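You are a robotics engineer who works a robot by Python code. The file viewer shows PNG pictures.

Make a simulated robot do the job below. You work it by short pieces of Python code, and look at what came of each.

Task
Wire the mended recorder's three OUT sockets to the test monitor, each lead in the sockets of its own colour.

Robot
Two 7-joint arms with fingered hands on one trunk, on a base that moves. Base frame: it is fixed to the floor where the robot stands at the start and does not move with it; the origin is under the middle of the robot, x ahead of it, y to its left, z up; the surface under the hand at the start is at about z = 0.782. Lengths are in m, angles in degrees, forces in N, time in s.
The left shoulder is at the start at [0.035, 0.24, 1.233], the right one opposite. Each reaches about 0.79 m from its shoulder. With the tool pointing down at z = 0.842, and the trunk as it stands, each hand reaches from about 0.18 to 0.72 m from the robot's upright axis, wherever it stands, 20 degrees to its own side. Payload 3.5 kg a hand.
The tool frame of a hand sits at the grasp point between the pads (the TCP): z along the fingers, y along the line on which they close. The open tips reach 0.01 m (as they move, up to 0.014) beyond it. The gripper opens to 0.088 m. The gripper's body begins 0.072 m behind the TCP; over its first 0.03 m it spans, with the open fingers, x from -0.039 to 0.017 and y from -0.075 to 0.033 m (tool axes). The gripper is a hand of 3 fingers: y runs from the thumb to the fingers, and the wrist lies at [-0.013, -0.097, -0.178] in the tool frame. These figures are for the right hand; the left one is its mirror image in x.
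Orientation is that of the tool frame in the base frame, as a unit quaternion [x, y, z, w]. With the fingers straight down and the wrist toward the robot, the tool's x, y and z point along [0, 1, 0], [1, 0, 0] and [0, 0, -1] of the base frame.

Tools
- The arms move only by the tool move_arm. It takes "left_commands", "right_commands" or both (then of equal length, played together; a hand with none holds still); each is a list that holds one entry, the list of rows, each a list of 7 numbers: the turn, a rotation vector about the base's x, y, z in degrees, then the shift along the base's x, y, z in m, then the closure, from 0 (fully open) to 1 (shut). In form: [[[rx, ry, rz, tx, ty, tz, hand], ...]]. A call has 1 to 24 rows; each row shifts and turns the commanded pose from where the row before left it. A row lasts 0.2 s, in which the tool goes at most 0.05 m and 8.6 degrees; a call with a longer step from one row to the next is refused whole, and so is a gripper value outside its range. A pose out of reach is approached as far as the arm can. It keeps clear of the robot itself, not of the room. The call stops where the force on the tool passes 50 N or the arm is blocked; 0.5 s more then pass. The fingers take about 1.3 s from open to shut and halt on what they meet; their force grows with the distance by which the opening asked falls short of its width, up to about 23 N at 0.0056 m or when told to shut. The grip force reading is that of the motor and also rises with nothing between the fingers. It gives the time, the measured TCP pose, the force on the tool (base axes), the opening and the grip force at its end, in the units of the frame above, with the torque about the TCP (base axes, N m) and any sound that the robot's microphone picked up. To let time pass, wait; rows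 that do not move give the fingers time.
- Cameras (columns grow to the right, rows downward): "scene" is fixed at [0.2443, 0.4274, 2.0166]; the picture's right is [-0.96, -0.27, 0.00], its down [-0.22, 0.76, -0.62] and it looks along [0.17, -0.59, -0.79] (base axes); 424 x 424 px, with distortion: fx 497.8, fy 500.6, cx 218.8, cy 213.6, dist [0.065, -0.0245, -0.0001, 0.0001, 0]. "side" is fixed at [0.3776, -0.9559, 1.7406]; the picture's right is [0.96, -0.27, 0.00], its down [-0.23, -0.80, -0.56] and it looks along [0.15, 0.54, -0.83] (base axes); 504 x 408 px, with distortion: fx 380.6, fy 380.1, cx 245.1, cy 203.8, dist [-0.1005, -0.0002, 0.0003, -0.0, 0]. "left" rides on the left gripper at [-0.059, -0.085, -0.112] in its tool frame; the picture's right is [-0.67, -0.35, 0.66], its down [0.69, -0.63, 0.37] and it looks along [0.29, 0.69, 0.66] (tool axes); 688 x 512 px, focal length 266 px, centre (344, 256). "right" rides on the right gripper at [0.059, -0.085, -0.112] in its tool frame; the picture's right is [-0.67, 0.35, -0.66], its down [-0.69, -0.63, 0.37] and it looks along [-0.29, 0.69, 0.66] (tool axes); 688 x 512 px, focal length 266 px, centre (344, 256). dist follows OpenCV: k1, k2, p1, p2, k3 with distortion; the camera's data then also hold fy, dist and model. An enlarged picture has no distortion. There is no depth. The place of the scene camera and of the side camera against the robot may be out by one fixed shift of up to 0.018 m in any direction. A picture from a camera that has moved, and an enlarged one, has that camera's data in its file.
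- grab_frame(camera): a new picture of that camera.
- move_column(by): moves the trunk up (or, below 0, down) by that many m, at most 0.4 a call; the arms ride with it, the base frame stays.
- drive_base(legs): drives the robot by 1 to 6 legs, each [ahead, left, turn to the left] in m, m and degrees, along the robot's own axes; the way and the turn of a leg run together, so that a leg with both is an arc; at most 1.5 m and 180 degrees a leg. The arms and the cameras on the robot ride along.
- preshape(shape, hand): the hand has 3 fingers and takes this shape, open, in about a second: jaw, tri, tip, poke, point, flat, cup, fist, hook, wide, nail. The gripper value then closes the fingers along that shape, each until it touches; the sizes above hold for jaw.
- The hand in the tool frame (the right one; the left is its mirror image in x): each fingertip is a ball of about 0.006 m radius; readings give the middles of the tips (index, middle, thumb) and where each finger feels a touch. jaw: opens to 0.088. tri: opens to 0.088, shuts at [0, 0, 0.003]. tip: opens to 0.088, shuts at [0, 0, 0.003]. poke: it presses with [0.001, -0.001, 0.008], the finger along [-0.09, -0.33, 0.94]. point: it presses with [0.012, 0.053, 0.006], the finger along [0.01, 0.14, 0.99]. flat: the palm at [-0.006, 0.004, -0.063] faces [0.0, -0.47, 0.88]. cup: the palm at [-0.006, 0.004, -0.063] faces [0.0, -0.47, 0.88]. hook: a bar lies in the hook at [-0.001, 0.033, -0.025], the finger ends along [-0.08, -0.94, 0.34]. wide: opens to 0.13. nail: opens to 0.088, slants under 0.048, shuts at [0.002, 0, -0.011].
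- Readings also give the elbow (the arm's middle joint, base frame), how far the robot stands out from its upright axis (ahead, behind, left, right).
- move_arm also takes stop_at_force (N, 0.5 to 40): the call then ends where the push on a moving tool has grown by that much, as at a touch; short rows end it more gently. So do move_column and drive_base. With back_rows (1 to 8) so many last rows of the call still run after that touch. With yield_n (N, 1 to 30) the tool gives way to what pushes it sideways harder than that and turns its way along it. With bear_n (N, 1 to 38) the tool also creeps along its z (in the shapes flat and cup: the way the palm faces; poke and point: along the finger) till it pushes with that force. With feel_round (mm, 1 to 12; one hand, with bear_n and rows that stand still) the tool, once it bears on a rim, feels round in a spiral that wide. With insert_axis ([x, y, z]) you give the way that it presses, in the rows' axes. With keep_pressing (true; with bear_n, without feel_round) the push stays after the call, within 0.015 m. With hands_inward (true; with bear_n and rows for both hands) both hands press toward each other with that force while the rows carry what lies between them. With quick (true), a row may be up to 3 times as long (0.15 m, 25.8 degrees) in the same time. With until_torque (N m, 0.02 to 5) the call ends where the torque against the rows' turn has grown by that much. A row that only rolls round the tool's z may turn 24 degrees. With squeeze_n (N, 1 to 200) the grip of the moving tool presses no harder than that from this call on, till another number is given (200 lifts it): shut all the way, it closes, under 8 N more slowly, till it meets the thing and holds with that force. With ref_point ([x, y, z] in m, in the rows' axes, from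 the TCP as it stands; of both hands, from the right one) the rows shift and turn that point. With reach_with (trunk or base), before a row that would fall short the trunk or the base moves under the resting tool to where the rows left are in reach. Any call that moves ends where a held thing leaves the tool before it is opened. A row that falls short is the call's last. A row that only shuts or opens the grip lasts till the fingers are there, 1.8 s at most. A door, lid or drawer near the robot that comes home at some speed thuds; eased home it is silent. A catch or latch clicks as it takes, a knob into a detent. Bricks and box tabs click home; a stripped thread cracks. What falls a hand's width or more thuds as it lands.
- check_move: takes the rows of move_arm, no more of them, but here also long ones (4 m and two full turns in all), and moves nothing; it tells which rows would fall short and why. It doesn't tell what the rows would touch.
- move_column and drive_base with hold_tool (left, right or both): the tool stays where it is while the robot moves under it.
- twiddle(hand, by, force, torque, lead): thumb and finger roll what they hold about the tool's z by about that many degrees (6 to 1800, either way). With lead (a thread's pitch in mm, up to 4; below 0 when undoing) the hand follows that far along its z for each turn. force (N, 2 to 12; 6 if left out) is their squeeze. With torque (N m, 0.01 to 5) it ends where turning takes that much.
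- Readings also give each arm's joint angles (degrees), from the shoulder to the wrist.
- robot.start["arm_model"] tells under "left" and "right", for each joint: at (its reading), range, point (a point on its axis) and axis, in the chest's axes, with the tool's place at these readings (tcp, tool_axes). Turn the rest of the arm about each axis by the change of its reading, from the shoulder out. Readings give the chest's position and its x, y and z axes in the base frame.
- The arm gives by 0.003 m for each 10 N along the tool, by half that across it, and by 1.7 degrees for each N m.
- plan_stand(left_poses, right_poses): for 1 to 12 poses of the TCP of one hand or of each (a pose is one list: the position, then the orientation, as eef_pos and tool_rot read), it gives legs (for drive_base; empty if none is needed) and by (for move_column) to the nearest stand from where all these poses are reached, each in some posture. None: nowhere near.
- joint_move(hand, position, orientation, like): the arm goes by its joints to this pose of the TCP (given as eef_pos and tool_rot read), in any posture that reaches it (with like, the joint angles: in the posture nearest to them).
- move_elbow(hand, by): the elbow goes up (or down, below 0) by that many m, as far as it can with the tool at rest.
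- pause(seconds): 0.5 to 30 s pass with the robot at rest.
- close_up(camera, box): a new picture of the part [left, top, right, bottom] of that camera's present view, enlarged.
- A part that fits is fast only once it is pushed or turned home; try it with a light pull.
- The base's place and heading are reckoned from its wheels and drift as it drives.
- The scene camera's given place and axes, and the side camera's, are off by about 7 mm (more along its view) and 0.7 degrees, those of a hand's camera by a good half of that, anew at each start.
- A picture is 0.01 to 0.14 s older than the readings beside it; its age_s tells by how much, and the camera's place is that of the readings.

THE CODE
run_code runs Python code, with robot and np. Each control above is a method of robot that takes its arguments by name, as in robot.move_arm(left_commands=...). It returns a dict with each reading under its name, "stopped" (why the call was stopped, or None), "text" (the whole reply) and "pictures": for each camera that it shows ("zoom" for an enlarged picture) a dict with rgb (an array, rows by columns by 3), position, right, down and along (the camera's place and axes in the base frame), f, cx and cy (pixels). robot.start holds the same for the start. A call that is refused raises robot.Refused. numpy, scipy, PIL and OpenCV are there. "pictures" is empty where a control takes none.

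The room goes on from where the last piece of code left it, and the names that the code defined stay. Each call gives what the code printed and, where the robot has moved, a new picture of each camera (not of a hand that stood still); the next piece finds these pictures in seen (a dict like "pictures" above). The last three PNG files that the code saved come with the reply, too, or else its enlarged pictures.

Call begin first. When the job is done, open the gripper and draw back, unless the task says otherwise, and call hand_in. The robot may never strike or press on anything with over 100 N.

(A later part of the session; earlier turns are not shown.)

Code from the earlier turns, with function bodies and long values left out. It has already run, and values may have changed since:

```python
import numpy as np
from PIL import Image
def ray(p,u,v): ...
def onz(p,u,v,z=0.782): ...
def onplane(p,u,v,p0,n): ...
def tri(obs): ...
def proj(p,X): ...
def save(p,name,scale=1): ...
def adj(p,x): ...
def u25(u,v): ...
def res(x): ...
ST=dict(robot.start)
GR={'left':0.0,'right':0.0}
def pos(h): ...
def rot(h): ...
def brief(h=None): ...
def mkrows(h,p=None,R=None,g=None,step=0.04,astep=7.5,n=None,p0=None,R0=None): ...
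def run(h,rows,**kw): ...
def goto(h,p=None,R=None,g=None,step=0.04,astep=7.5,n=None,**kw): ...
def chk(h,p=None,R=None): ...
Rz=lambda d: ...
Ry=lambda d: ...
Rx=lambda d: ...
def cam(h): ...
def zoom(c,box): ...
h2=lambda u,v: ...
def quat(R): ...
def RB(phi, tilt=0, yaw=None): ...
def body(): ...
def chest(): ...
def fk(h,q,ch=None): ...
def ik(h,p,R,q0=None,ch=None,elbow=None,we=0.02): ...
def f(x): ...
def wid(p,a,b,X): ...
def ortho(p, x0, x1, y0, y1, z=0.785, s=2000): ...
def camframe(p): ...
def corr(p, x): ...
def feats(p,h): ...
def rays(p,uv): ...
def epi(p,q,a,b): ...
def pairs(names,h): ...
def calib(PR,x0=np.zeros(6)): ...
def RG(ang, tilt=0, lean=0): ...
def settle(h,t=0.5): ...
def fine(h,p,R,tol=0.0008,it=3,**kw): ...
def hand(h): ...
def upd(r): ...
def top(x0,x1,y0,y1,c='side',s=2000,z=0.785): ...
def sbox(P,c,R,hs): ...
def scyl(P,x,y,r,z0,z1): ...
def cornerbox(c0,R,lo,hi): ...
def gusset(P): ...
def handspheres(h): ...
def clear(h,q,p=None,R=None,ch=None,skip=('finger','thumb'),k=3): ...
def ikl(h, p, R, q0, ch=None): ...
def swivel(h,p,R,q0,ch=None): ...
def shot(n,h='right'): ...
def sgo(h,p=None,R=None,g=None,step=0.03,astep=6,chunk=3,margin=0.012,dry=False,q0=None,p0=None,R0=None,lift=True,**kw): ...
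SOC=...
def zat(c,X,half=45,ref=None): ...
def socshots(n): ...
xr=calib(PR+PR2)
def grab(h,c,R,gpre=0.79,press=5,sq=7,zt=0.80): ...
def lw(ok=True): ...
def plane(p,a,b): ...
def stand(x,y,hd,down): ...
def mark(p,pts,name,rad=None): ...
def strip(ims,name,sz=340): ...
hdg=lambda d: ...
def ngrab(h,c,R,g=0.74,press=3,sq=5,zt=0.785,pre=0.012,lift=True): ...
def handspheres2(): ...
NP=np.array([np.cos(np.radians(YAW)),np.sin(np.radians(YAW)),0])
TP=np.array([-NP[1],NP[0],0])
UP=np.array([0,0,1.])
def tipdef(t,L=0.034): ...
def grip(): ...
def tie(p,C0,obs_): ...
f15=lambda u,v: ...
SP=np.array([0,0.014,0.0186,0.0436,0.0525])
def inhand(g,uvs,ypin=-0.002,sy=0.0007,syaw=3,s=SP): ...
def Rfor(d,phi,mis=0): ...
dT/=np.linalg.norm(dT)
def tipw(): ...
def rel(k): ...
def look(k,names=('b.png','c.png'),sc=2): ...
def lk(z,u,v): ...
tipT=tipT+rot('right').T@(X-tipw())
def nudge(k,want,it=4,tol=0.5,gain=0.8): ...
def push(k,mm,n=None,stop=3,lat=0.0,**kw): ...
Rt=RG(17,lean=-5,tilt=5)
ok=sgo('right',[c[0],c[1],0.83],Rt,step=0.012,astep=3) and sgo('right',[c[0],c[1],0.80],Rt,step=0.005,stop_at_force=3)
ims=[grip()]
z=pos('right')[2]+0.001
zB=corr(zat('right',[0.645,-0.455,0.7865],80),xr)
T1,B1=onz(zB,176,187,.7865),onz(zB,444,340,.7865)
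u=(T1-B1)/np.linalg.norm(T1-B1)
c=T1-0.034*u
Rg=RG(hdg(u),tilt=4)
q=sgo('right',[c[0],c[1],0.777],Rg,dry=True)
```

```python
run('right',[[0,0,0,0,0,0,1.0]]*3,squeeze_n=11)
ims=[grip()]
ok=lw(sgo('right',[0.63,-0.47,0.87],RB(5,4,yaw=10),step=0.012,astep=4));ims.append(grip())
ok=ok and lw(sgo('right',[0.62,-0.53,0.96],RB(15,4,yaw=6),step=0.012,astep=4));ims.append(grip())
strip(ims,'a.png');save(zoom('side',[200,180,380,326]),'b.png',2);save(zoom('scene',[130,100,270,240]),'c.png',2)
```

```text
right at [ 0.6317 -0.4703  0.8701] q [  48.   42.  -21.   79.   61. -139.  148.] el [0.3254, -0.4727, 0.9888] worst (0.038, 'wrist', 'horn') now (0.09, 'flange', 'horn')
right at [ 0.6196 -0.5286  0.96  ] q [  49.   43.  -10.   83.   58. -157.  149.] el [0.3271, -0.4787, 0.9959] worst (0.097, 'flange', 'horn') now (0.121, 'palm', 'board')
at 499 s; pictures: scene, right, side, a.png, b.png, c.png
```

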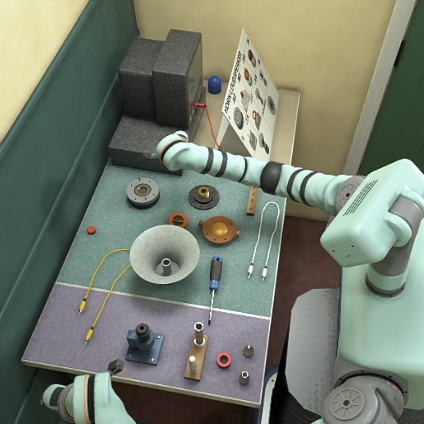

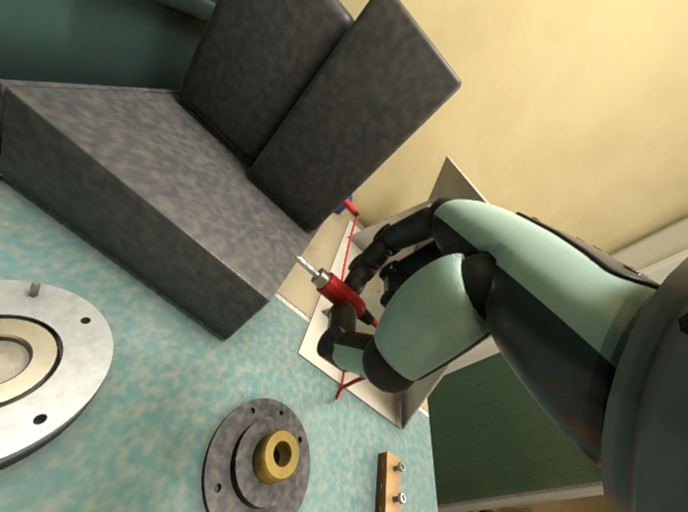

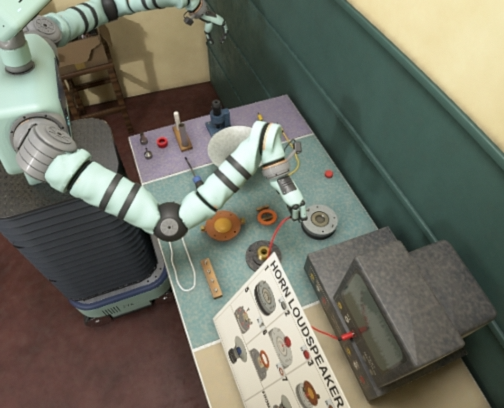

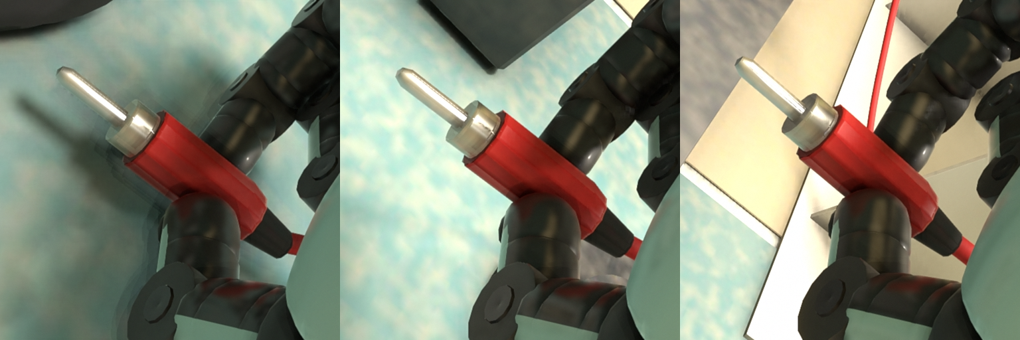

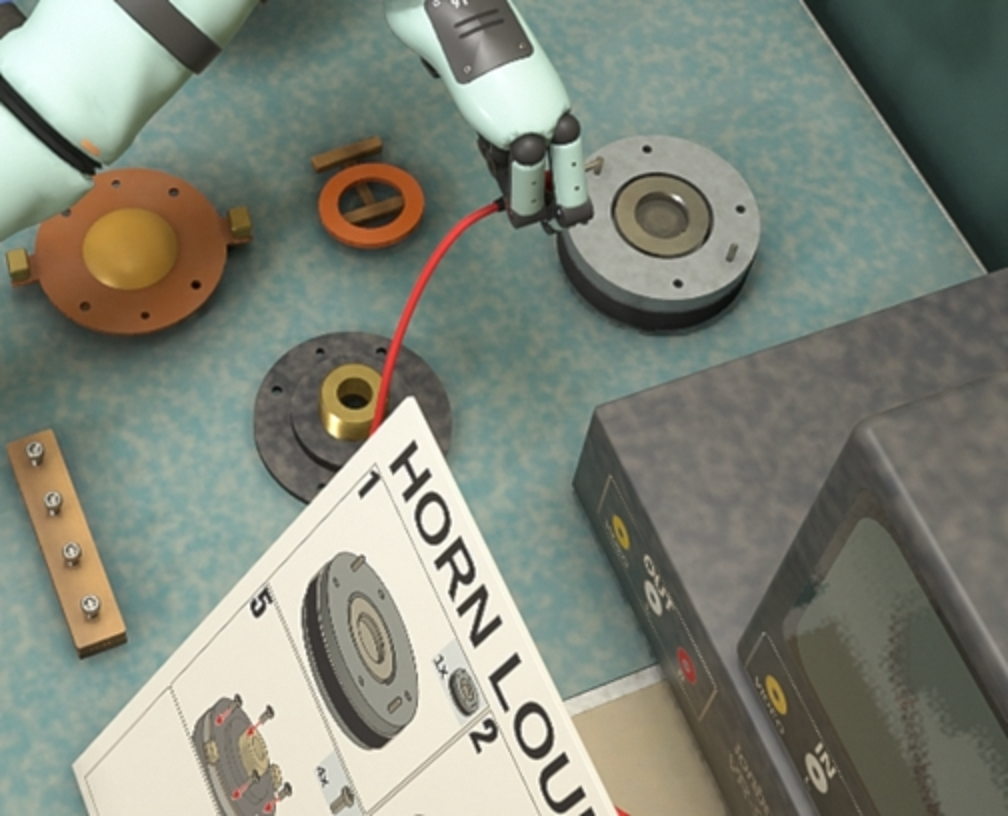

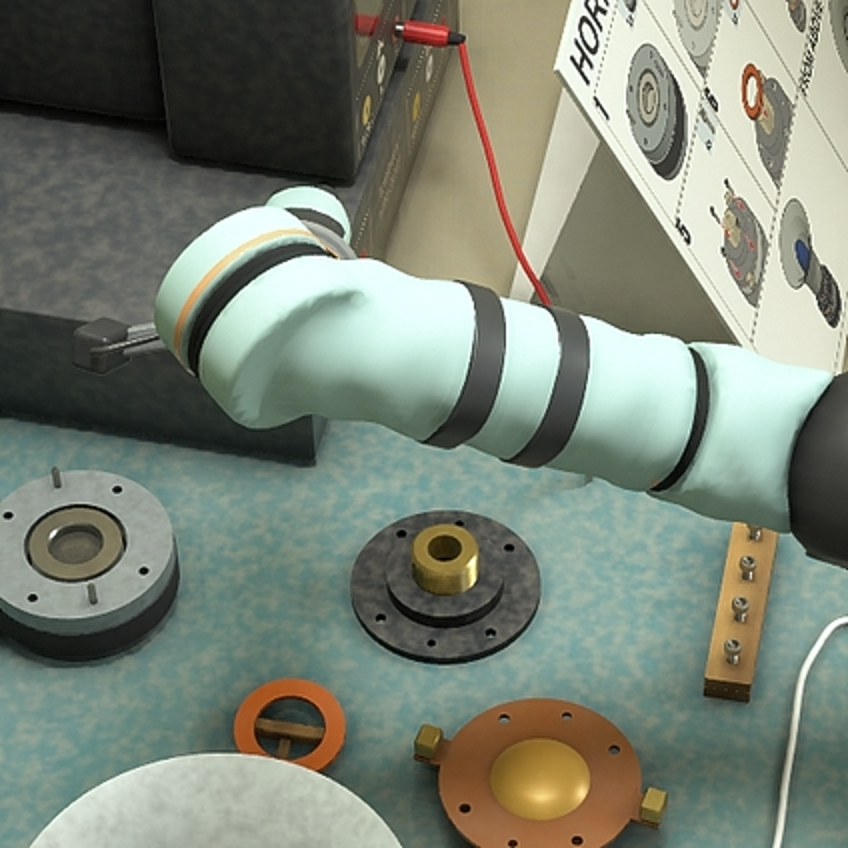

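```python
ok=lw(sgo('right',[0.612,-0.64,0.93],RB(20,4),step=0.012,astep=4,lift=False))
upd(robot.move_elbow(hand='right',by=-0.05));brief('right')
save(zoom('scene',[130,100,270,240]),'c.png',2)
ok=ok and lw(sgo('right',[0.606,-0.695,0.845],RB(12,5),step=0.008,astep=3,lift=False,stop_at_force=4))
settle('right')
g1=corr(zoom('right',[275,240,390,326]),xr);save(g1,'a.png',1.5)
save(zoom('scene',[130,100,270,240]),'b.png',2)
```

```text
right at [ 0.6101 -0.6406  0.9307] q [  44.   59.  -20.   75.   50. -127.  136.] el [0.2944, -0.541, 1.0327] worst (0.047, 'palm', 'board') now (0.047, 'palm', 'board')
right pos [ 0.6096 -0.6405  0.9315] F [-0.1, 0.5, -0.7] w 0.0054 gf 10.7 q [41.8, 46.4, -1.4, 74.9, 29.8, -125.4, 121.6] el [0.2968, -0.5052, 0.9868]
right at [ 0.6051 -0.6949  0.8417] q [  38.   50.   -4.   60.   30. -100.  115.] el [0.2802, -0.5199, 0.9918] worst (0.036, 'palm', 'gusset') now (0.036, 'palm', 'gusset')
at 511 s; pictures: scene, right, side, c.png, a.png, b.png
```

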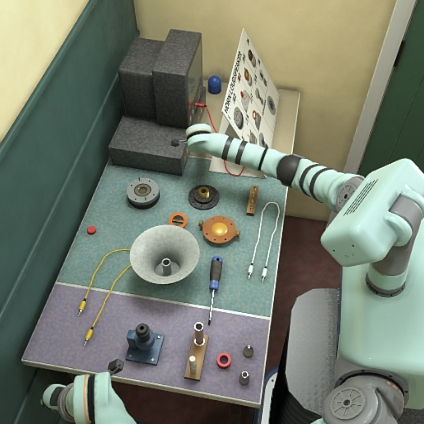

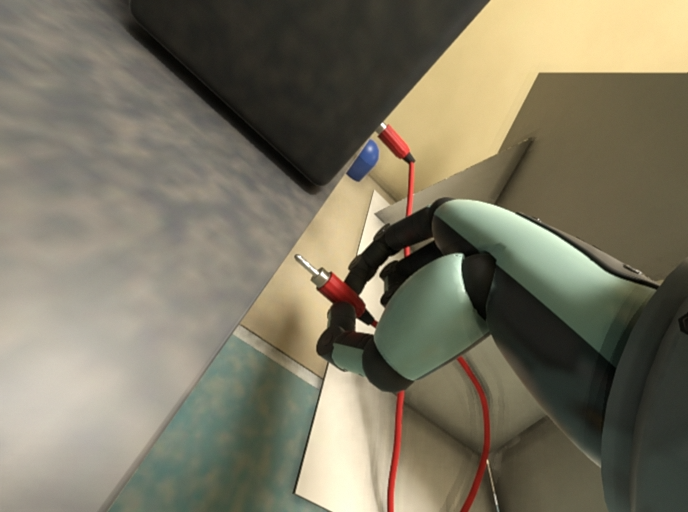

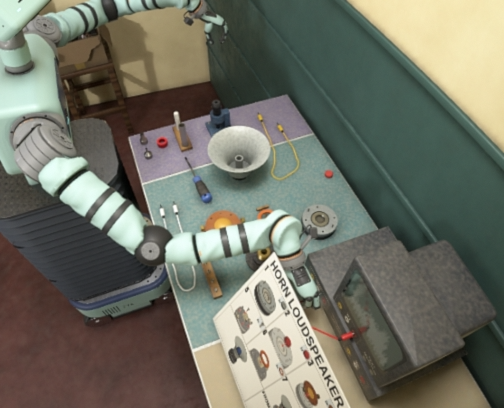

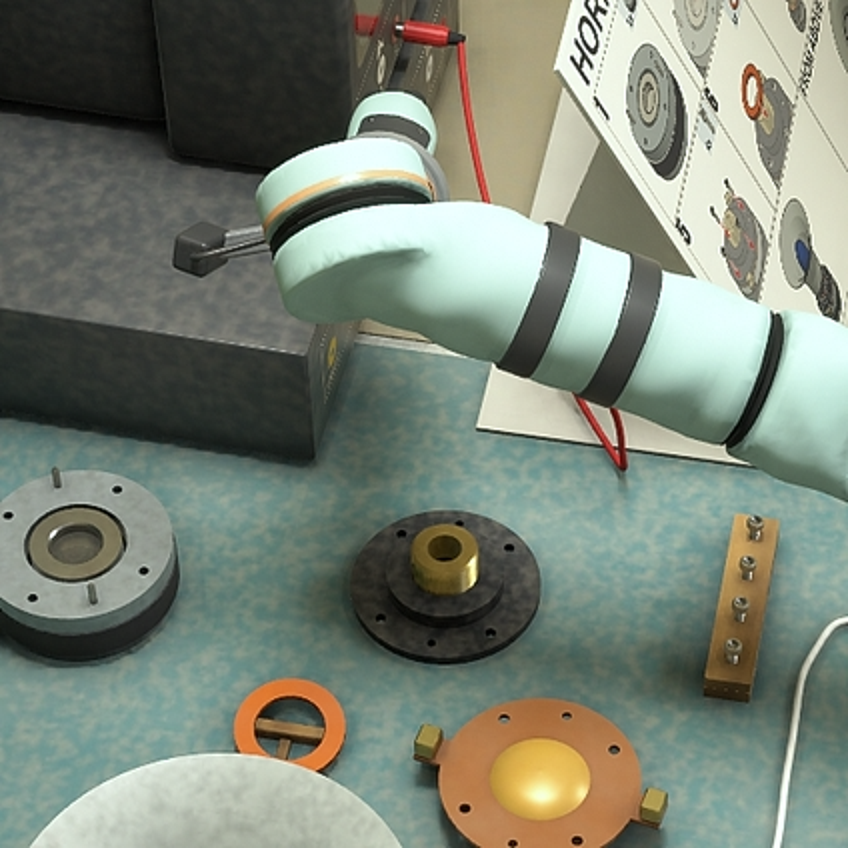

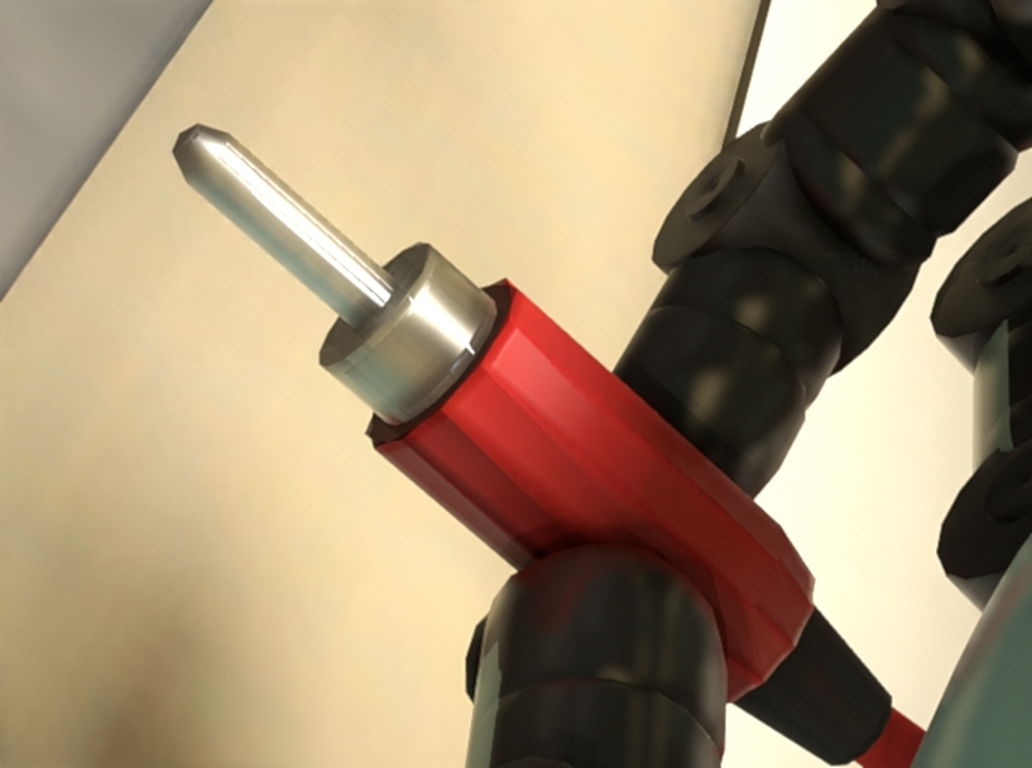

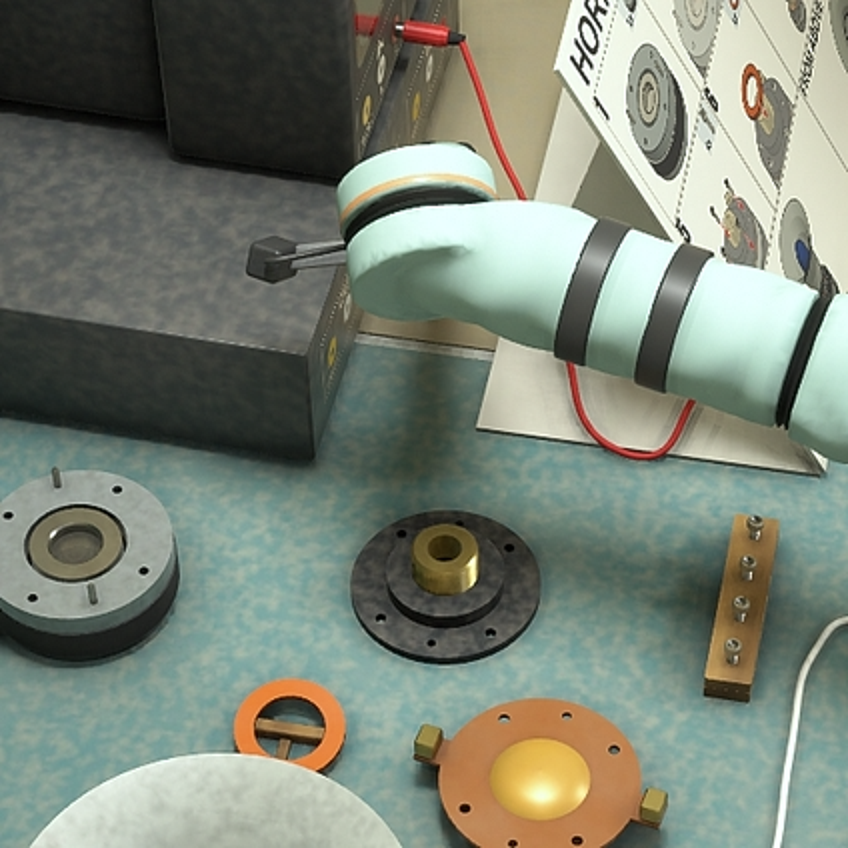

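```python
import inspect
print(pos('right'), rot('right'))
print(tipT,dT)
```

```text
[ 0.605  -0.6949  0.8419] [[ 0.9923  0.0633  0.1068]
 [ 0.0837 -0.9765 -0.1988]
 [ 0.0917  0.2062 -0.9742]]
[ 0.0378 -0.0013 -0.0011] [ 0.9816 -0.005   0.1908]
at 511 s; pictures: none, as the robot has not moved
```

```python
tipT,dT=inhand(g1,[f15(185,136),f15(374,303),f15(438,360),f15(775,640),f15(872,735)])
tipT=tipT+np.array([0,0.0007,0.0007])
Ri=Rfor(dT,12)
pre=SOC['or']-0.006*NP-Ri@tipT
print(pre,Ri, rel('or'))
sgo('right',pre,Ri,dry=True)
print(ST['right_elbow'])
Image.fromarray(g1['rgb']).save('a.png')
```

```text
tip [ 0.0372 -0.0008 -0.0038] pitch 7.3 yaw 3.3 res [-0.5  0.4  1.2  0.5  0.6 -0.6 -3.  -0.3  1.7 -0.1 -1.2  1.1]
[ 0.6068 -0.7084  0.8158] [[ 0.9826  0.122   0.14  ]
 [ 0.1476 -0.9706 -0.1902]
 [ 0.1127  0.2076 -0.9717]] [-6.5923 11.255  25.3758]
dry [ 0.607 -0.708  0.816] q [ 37.  51.  -7.  55.  28. -87. 111.] ik 0.0 el [ 0.277 -0.526  0.99 ] worst (0.023, 'palm', 'gusset')
[0.2802, -0.5199, 0.9918]
at 511 s; pictures: a.png
```

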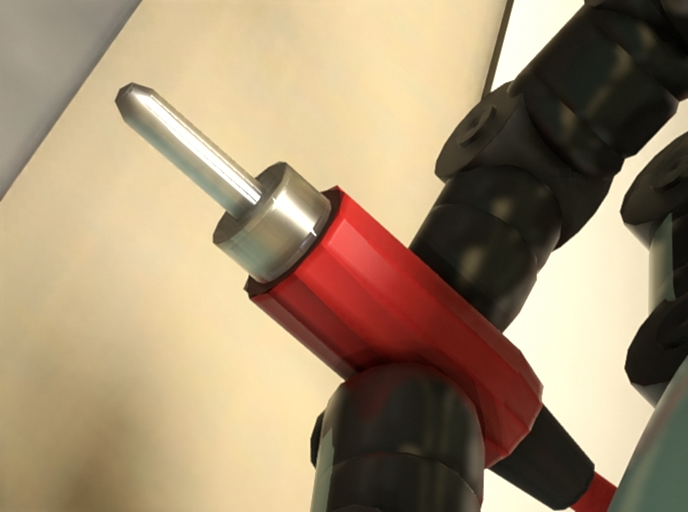

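```python
sgo('right',pre,Ri,step=0.01,lift=False,margin=0.006,stop_at_force=6)
nudge('or',[-6,0,0])
hand('right')
LZ=look('or')
```

```text
right at [ 0.6086 -0.7087  0.8168] q [ 38.  51.  -6.  55.  28. -89. 111.] el [0.2776, -0.528, 0.9915] worst (0.023, 'palm', 'gusset') now (0.025, 'palm', 'gusset')
    [-4.2316 -1.2592  0.0417]
    [-5.6492  1.5409  2.3417]
    [-6.1746  1.1749 -0.0583]
    [-6.1805 -1.9316 -1.3583]
right p [ 0.6067 -0.7103  0.8146] w 0.0049 gf 10.7 F [0.17, -0.04, -0.05] [0.2, 0.5, -0.4] 
   tips [[0.0039, 0.007, -0.0097], [-0.0064, -0.0019, -0.0489], [0.0036, -0.0113, -0.0107]] 
   touch [[0.0043, 0.0033, -0.0107], None, [0.0044, -0.007, -0.0111]]
at 518 s; pictures: scene, right, side, b.png
```

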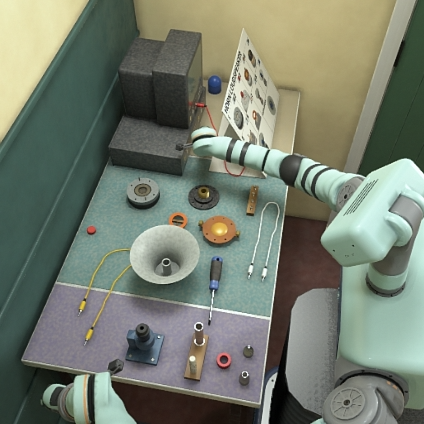

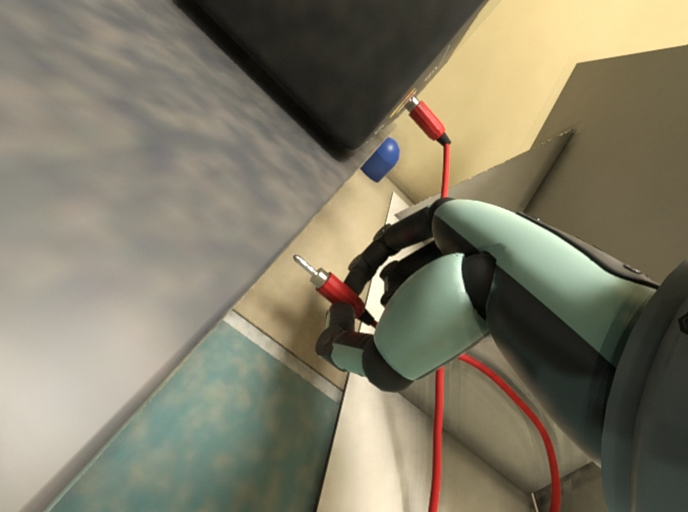

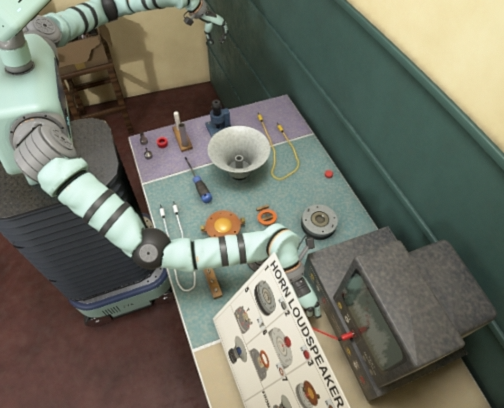

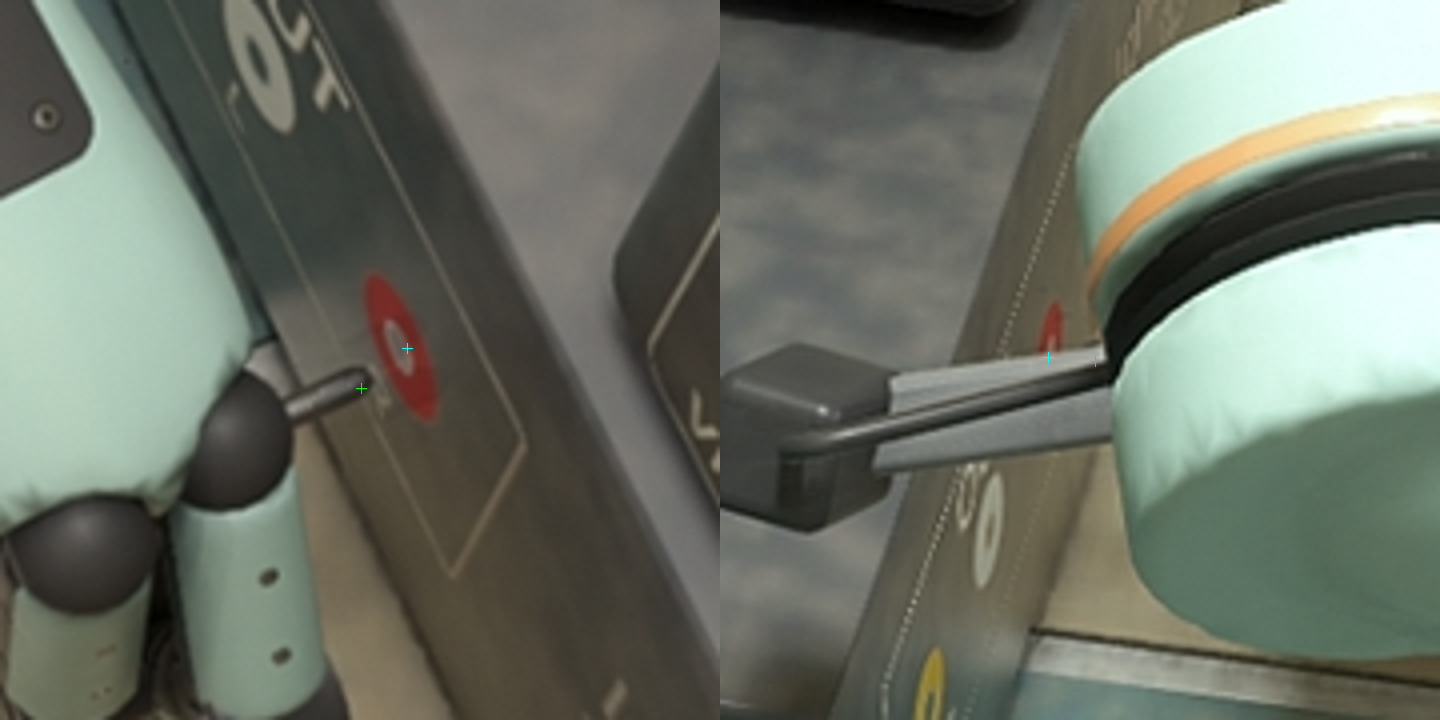

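```python
g2=corr(zoom('right',[275,240,390,326]),xr)
X=tri([lk(LZ[0],371,377),(g2,*f15(185,136))])
print(X, tipw())
Xw=X[0] if isinstance(X,tuple) else X
print(rot('right').T@(Xw-pos('right')), tipT)
print(proj(g2,tipw()),f15(185,136))
Image.fromarray(g2['rgb']).save('a.png')
```

```text
(array([ 0.6432, -0.7035,  0.8224]), array([0.0009, 0.0009])) [ 0.6428 -0.7042  0.8216]
[ 0.0377 -0.0005 -0.004 ] [ 0.0372 -0.0001 -0.0031]
[119.2916  85.4681] (123.16333333333333, 90.49666666666667)
at 518 s; pictures: a.png
```

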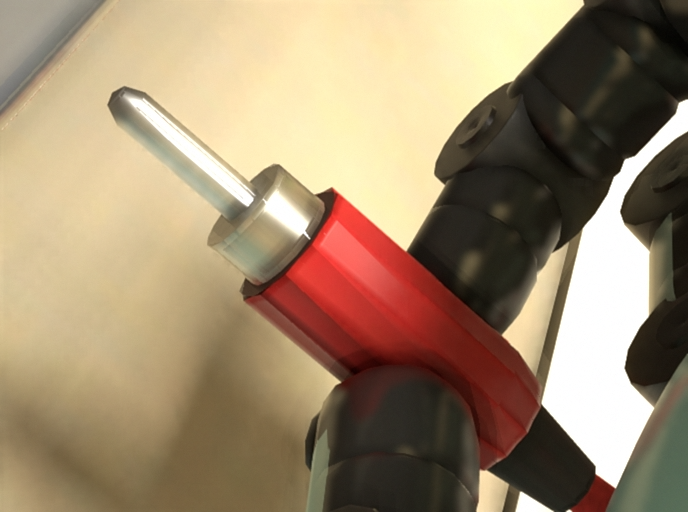

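```python
X,e=tri([lk(LZ[0],371,377),(g2,115.5,93.5)]);print(X,e)
t2=rot('right').T@(X-pos('right'));print(t2)
tipT=0.5*(t2+np.array([0.0377,-0.0003,-0.0034]))
print(rel('or'))
nudge('or',[-2.5,0,0],gain=0.55,it=5)
LZ=look('or')
```

```text
[ 0.6434 -0.7034  0.8217] [0.0009 0.0009]
[ 0.0379 -0.0008 -0.0034]
[-5.6317 -1.3869 -1.1634]
    [-4.375   0.935  -0.6634]
    [-4.6806 -0.6483 -1.2634]
    [-1.3548 -0.3681 -0.1634]
    [-2.1998  0.4898  0.6366]
    [-2.399  -1.0002 -0.2634]
at 524 s; pictures: scene, right, side, b.png
```

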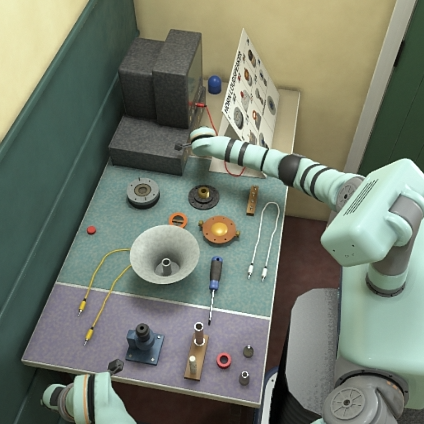

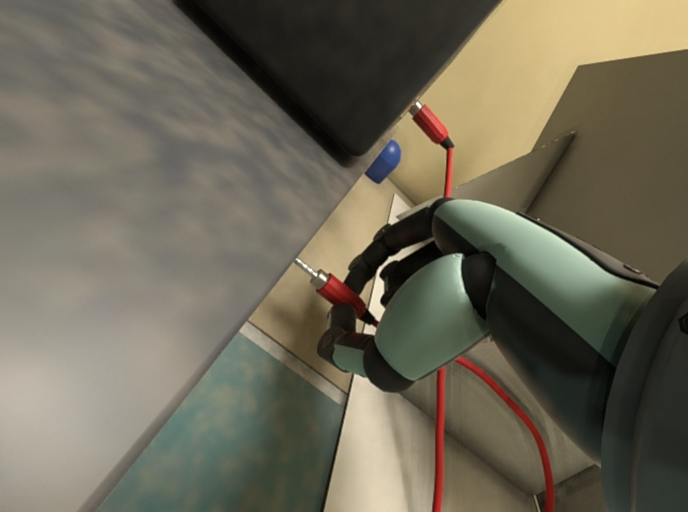

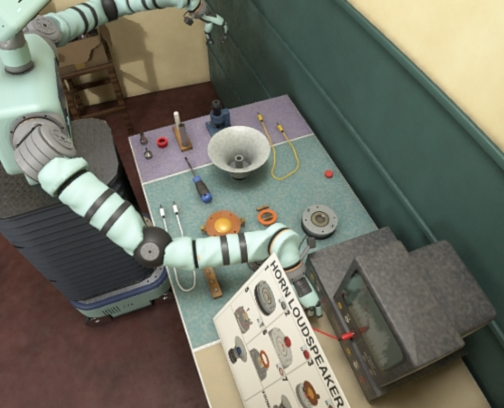

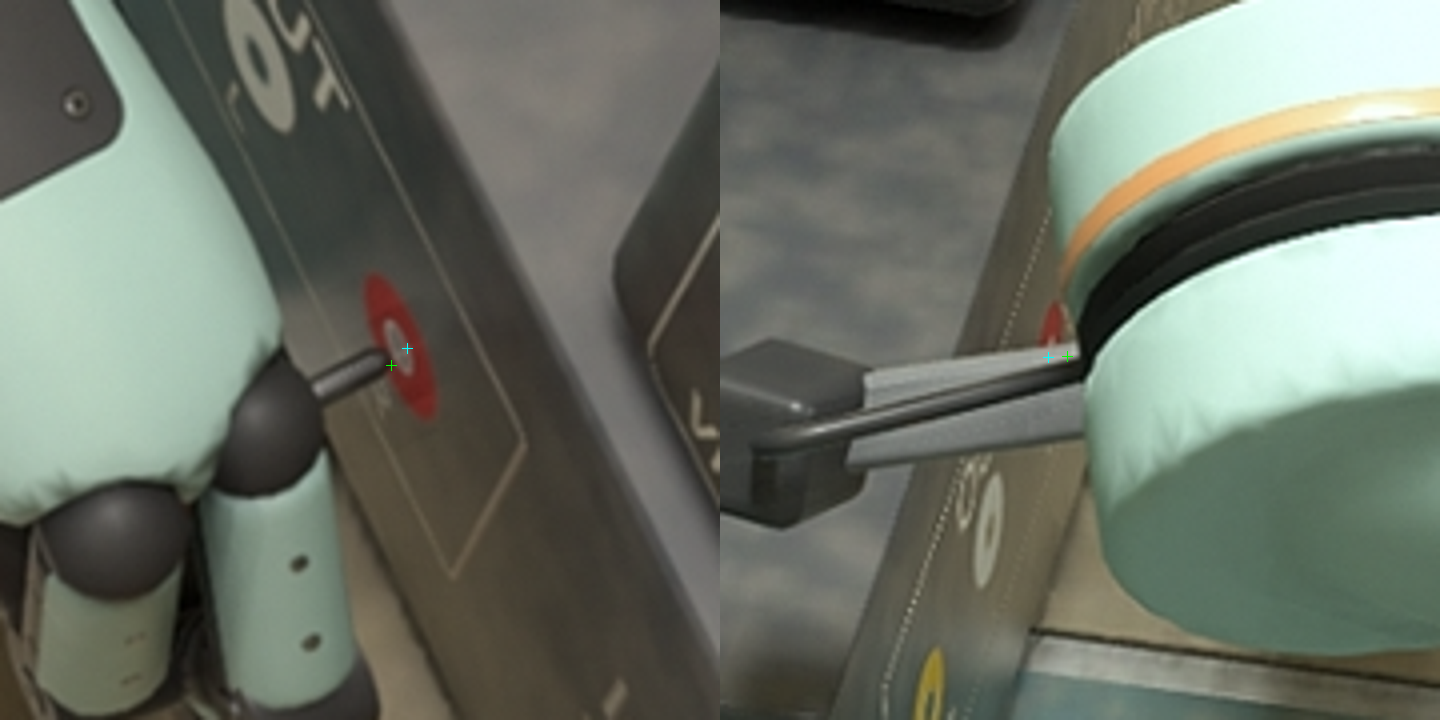

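```python
r=push('or',2.4,stop=3,lat=0.2)
r=push('or',2.2,stop=3,lat=0.0)
LZ=look('or')
```

```text
rel [ 0.6  0.4 -0.3] F [0.  0.3 0.2] w 0.0048 []
rel [ 2.5 -0.   0.9] F [-0.   1.1 -0.5] w 0.005 []
at 528 s; pictures: scene, right, side, b.png
```

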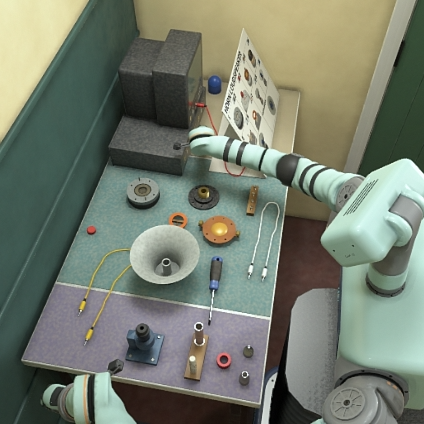

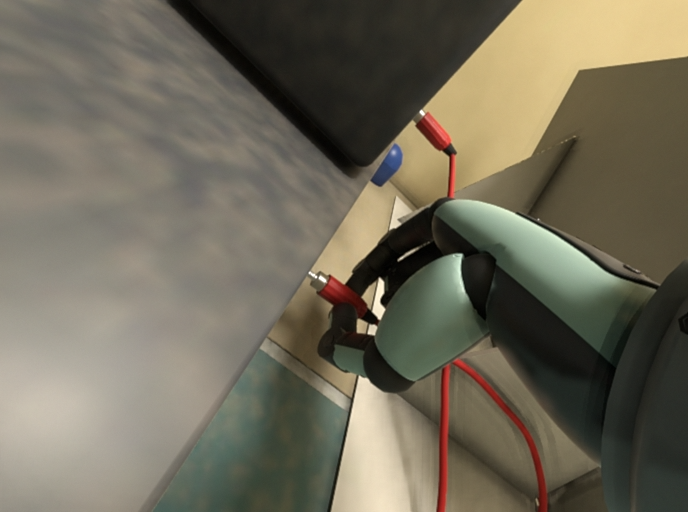

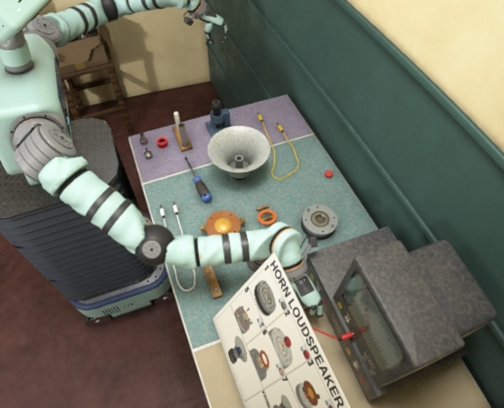

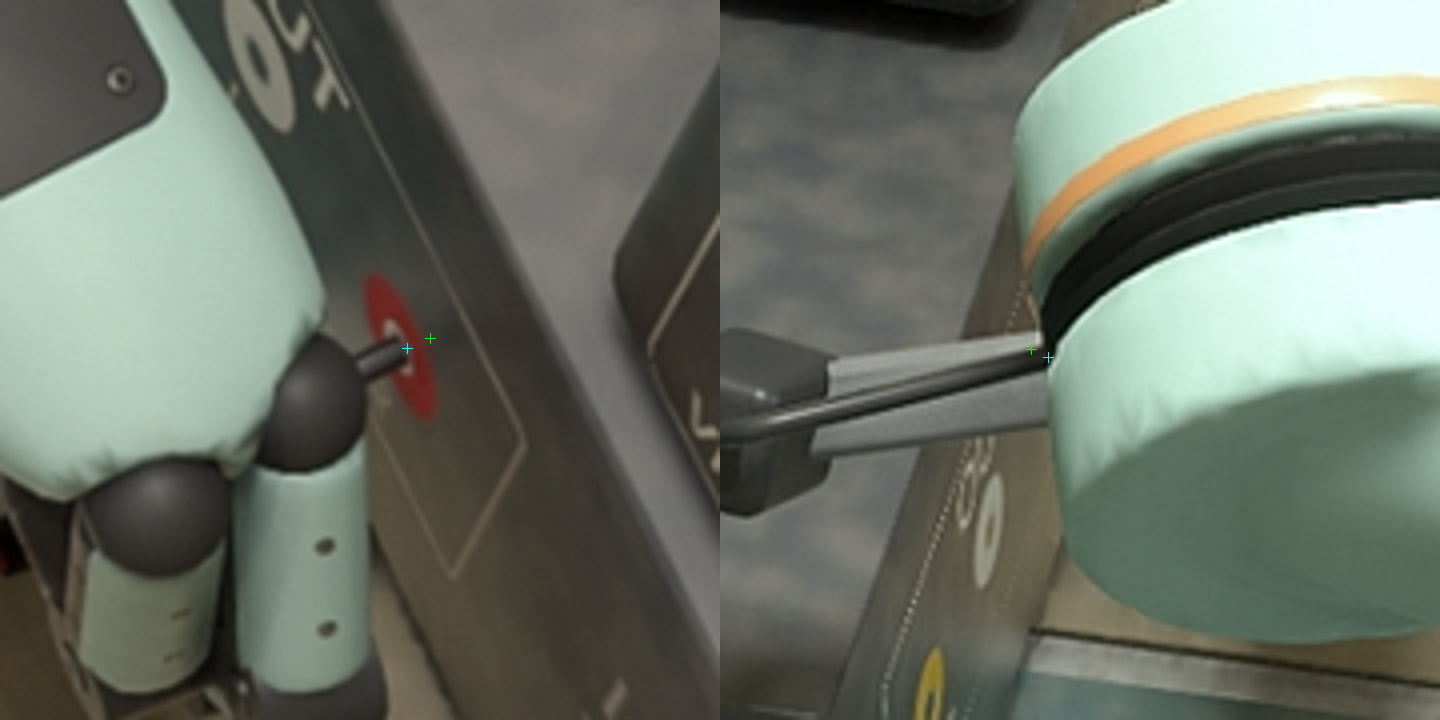

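```python
run('right',[[0,0,0,0,0,0,1.0]]*2,squeeze_n=14)
def heard(r): return 'snap' in r['text'] or 'click' in r['text']
for i in range(3):
    r=push('or',2.3,stop=6,lat=0.3)
    if heard(r) or r['stopped']: break
hand('right');print(clear('right',np.array(ST['right_joint angles'],float),pos('right'),rot('right'))[:3])
```

```text
rel [4.  0.5 1.1] F [-2.7  0.5 -0.4] w 0.0049 []
rel [ 5.7 -0.2  1.4] F [-4.8 -0.  -0.4] w 0.0048 []
rel [ 6.3 -0.1 -0.4] F [-8.2 -0.  -0.5] w 0.0048 []
right p [ 0.6185 -0.7083  0.8153] w 0.0048 gf 13.3 F [-8.16, -0.57, -0.47] [-8.8, -0.5, 0.0] 
   tips [[0.0034, 0.0075, -0.0102], [-0.0064, -0.0019, -0.0489], [0.0025, -0.0106, -0.0122]] 
   touch [[0.003, 0.0035, -0.0114], None, [0.0017, -0.0072, -0.0121]]
[(0.026, 'cam', 'rec'), (0.033, 'palm', 'mon'), (0.034, 'palm', 'gusset')]
at 533 s; pictures: scene, right, side
```

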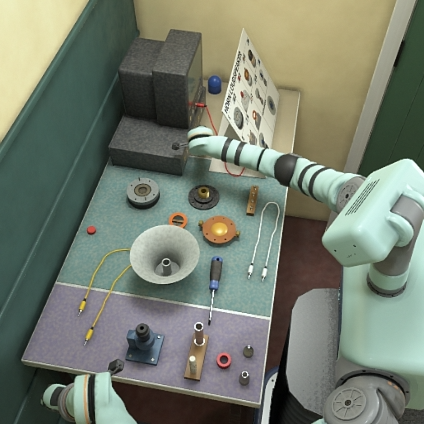

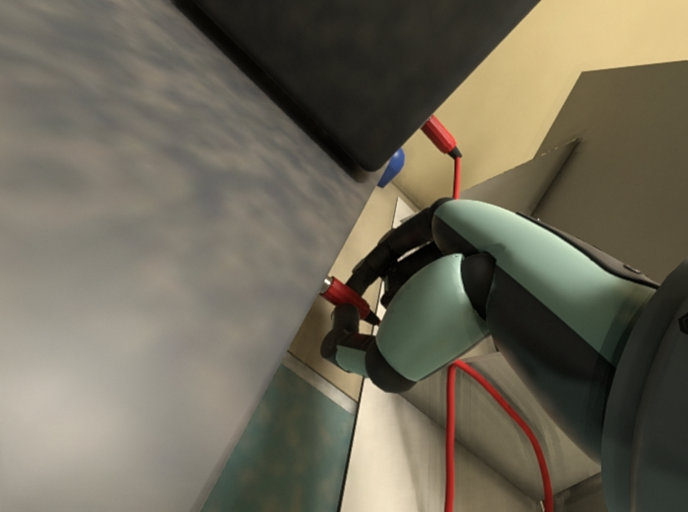

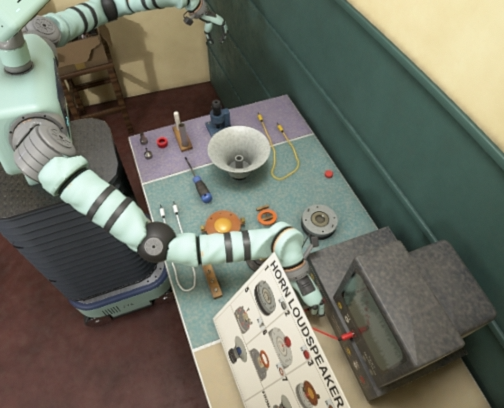

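```python
LZ=look('or')
g3=corr(zoom('right',[275,240,390,326]),xr)
Image.fromarray(g3['rgb']).save('a.png')
print(ST['right_torque'] if 'right_torque' in ST else [k for k in ST if k.startswith('right')])
```

```text
['right_eef_pos', 'right_tool_rot', 'right_wrist_force', 'right_moment', 'right_width', 'right_grip_force', 'right_shape', 'right_fingertips', 'right_joint angles', 'right_elbow', "right joints allow a turn about the tool's z of", 'right hand out of reach, approached as far as the arm can', 'right_mean force', 'right_touch']
at 533 s; pictures: b.png, a.png
```

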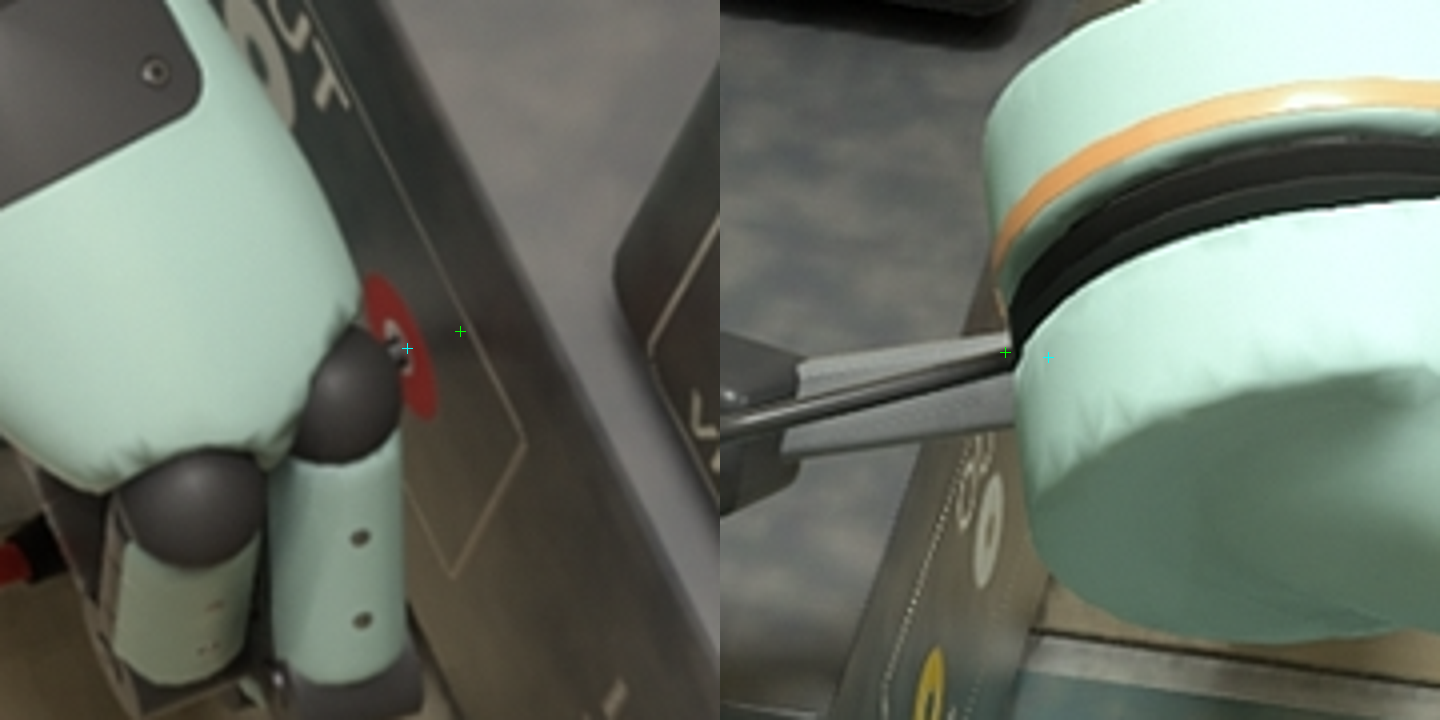

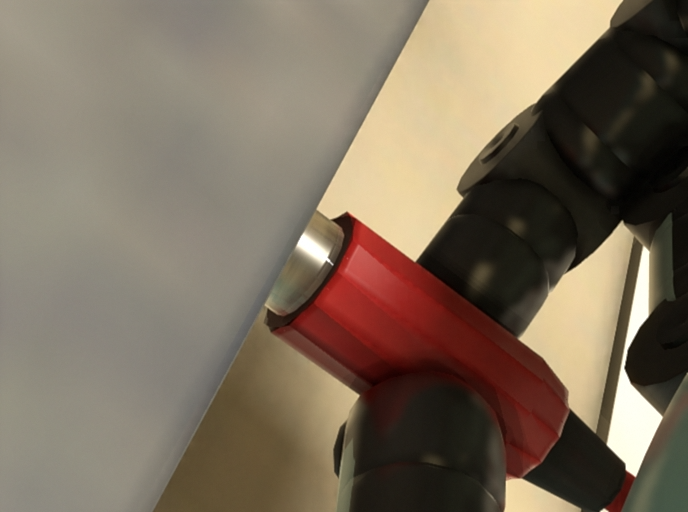

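```python
print(SP)
t3,d3=inhand(g3,[None,None,(309,272),(538,438),(623,492)],ypin=-0.002)
Rn=rot('right');dw=Rn@d3;tw=pos('right')+Rn@t3
print('dir',dw@NP,np.degrees(np.arcsin(dw@TP)),np.degrees(np.arcsin(dw[2])))
e=tw-SOC['or'];print(np.array([e@NP,e@TP,e[2]])*1000)
# where would an aligned plug at depth 5 mm project
for dep in (0.004,0.005,0.006):
    print(dep,[proj(g3,SOC['or']+(dep-k)*NP).round(0) for k in SP])
print(ST['right_moment'],ST['right_mean force'])
```

```text
[0.     0.014  0.0186 0.0436 0.0525]
tip [ 0.0355 -0.0028 -0.0043] pitch 9.1 yaw -2.0 res [-0.7 -0.1  1.8 -0.4 -1.2  0.5  0.5 -0.7]
dir 0.9951417399522862 4.771995187153648 -3.0181220006595697
[ 3.6906  2.1246 -0.2022]
0.004 [array([130., 122.]), array([260., 235.]), array([302., 271.]), array([521., 460.]), array([595., 524.])]
0.005 [array([121., 114.]), array([251., 227.]), array([293., 263.]), array([512., 452.]), array([587., 517.])]
0.006 [array([111., 106.]), array([242., 219.]), array([284., 255.]), array([504., 445.]), array([579., 510.])]
[0.01, -0.1, 0.05] [-8.16, -0.57, -0.47]
at 533 s; pictures: none, as the robot has not moved
```

```python
def swing(k,dyaw=0,dpit=0,adv=0,n=2):
    # rotate about socket mouth: dyaw>0 turns plug direction toward +TP; dpit>0 turns plug direction up
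    rv=np.array(UP)*dyaw-np.array(TP)*dpit
    rp=SOC[k]+0.002*NP-pos('right')
    r=run('right',[[*(rv/n),*(NP*adv/1000/n),GR['right']]]*n,ref_point=[float(t) for t in rp],stop_at_force=6)
    t=r['text'];settle('right');F=np.array(ST['right_mean force'])
    print('rel',rel(k).round(1),'F',np.round([F@NP,F@TP,F[2]],1),'M',ST['right_moment'],'w',ST['right_width'],[l for l in t.split('\n') if 'sound' in l or 'click' in l or 'heard' in l]);return r
swing('or',dyaw=-2,dpit=1.5)
g4=corr(zoom('right',[275,240,390,326]),xr)
Image.fromarray(g4['rgb']).save('a.png')
for dep in (0.004,0.006):
    print(dep,[proj(g4,SOC['or']+(dep-k)*NP).round(0) for k in SP])
```

```text
rel [ 7.5  0.5 -1.2] F [-5.3  0.3  0.1] M [0.02, -0.07, 0.03] w 0.0048 []
0.004 [array([147., 116.]), array([279., 222.]), array([321., 256.]), array([542., 434.]), array([617., 495.])]
0.006 [array([127., 100.]), array([260., 207.]), array([303., 242.]), array([525., 420.]), array([600., 481.])]
at 534 s; pictures: scene, side, a.png
```

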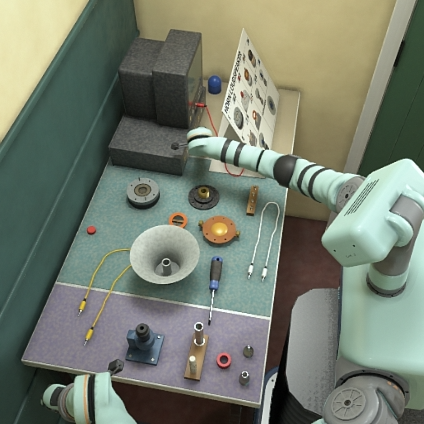

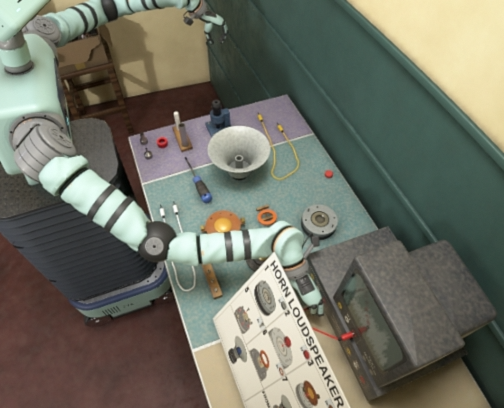

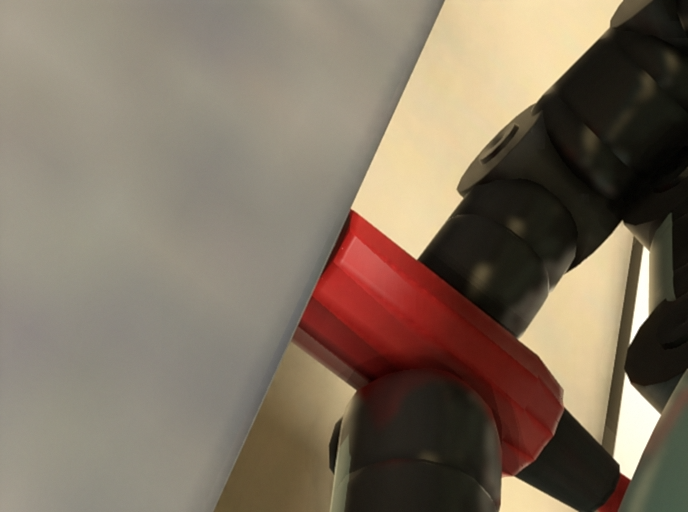

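```python
def push2(k,mm,stop=6,dy=0,dz=0):
    n=max(1,int(np.ceil(abs(mm)/0.8)));d=(NP*mm+TP*dy+UP*dz)/1000
    r=run('right',[[0,0,0,*(d/n),GR['right']]]*n,stop_at_force=stop)
    t=r['text'];r2=robot.pause(seconds=0.5);upd(r2);t+=r2['text'];r['text']=t;F=np.array(ST['right_mean force'])
    print('rel',rel(k).round(1),'F',np.round([F@NP,F@TP,F[2]],1),'M',ST['right_moment'],'w',ST['right_width'],[l for l in t.split('\n') if 'sound' in l or 'click' in l or 'heard' in l]);return r
run('right',[[0,0,0,0,0,0,1.0]]*2,squeeze_n=17)
for i in range(3):
    r=push2('or',2.2,stop=6)
    if heard(r) or r['stopped'] or -np.array(ST['right_mean force'])@NP>11: break
g4=corr(zoom('right',[275,240,390,326]),xr)
Image.fromarray(g4['rgb']).save('a.png')
for dep in (0.008,0.010,0.014):
    print(dep,[proj(g4,SOC['or']+(dep-k)*NP).round(0) for k in SP])
```

```text
rel [ 8.4  0.3 -0.5] F [-6.7  0.4 -0.1] M [0.0, -0.07, -0.01] w 0.0055 []
rel [10.6  1.1 -0.4] F [-10.4   1.8  -0.1] M [0.0, -0.1, 0.03] w 0.006 []
rel [11.9  0.6 -0.1] F [-13.9   2.9   0.2] M [-0.03, -0.16, 0.1] w 0.0063 []
0.008 [array([146., 135.]), array([277., 241.]), array([319., 275.]), array([538., 451.]), array([612., 511.])]
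0.01 [array([127., 120.]), array([259., 226.]), array([301., 260.]), array([521., 437.]), array([596., 497.])]
0.014 [array([88., 89.]), array([221., 196.]), array([264., 230.]), array([487., 410.]), array([562., 470.])]
at 539 s; pictures: scene, right, side, a.png
```

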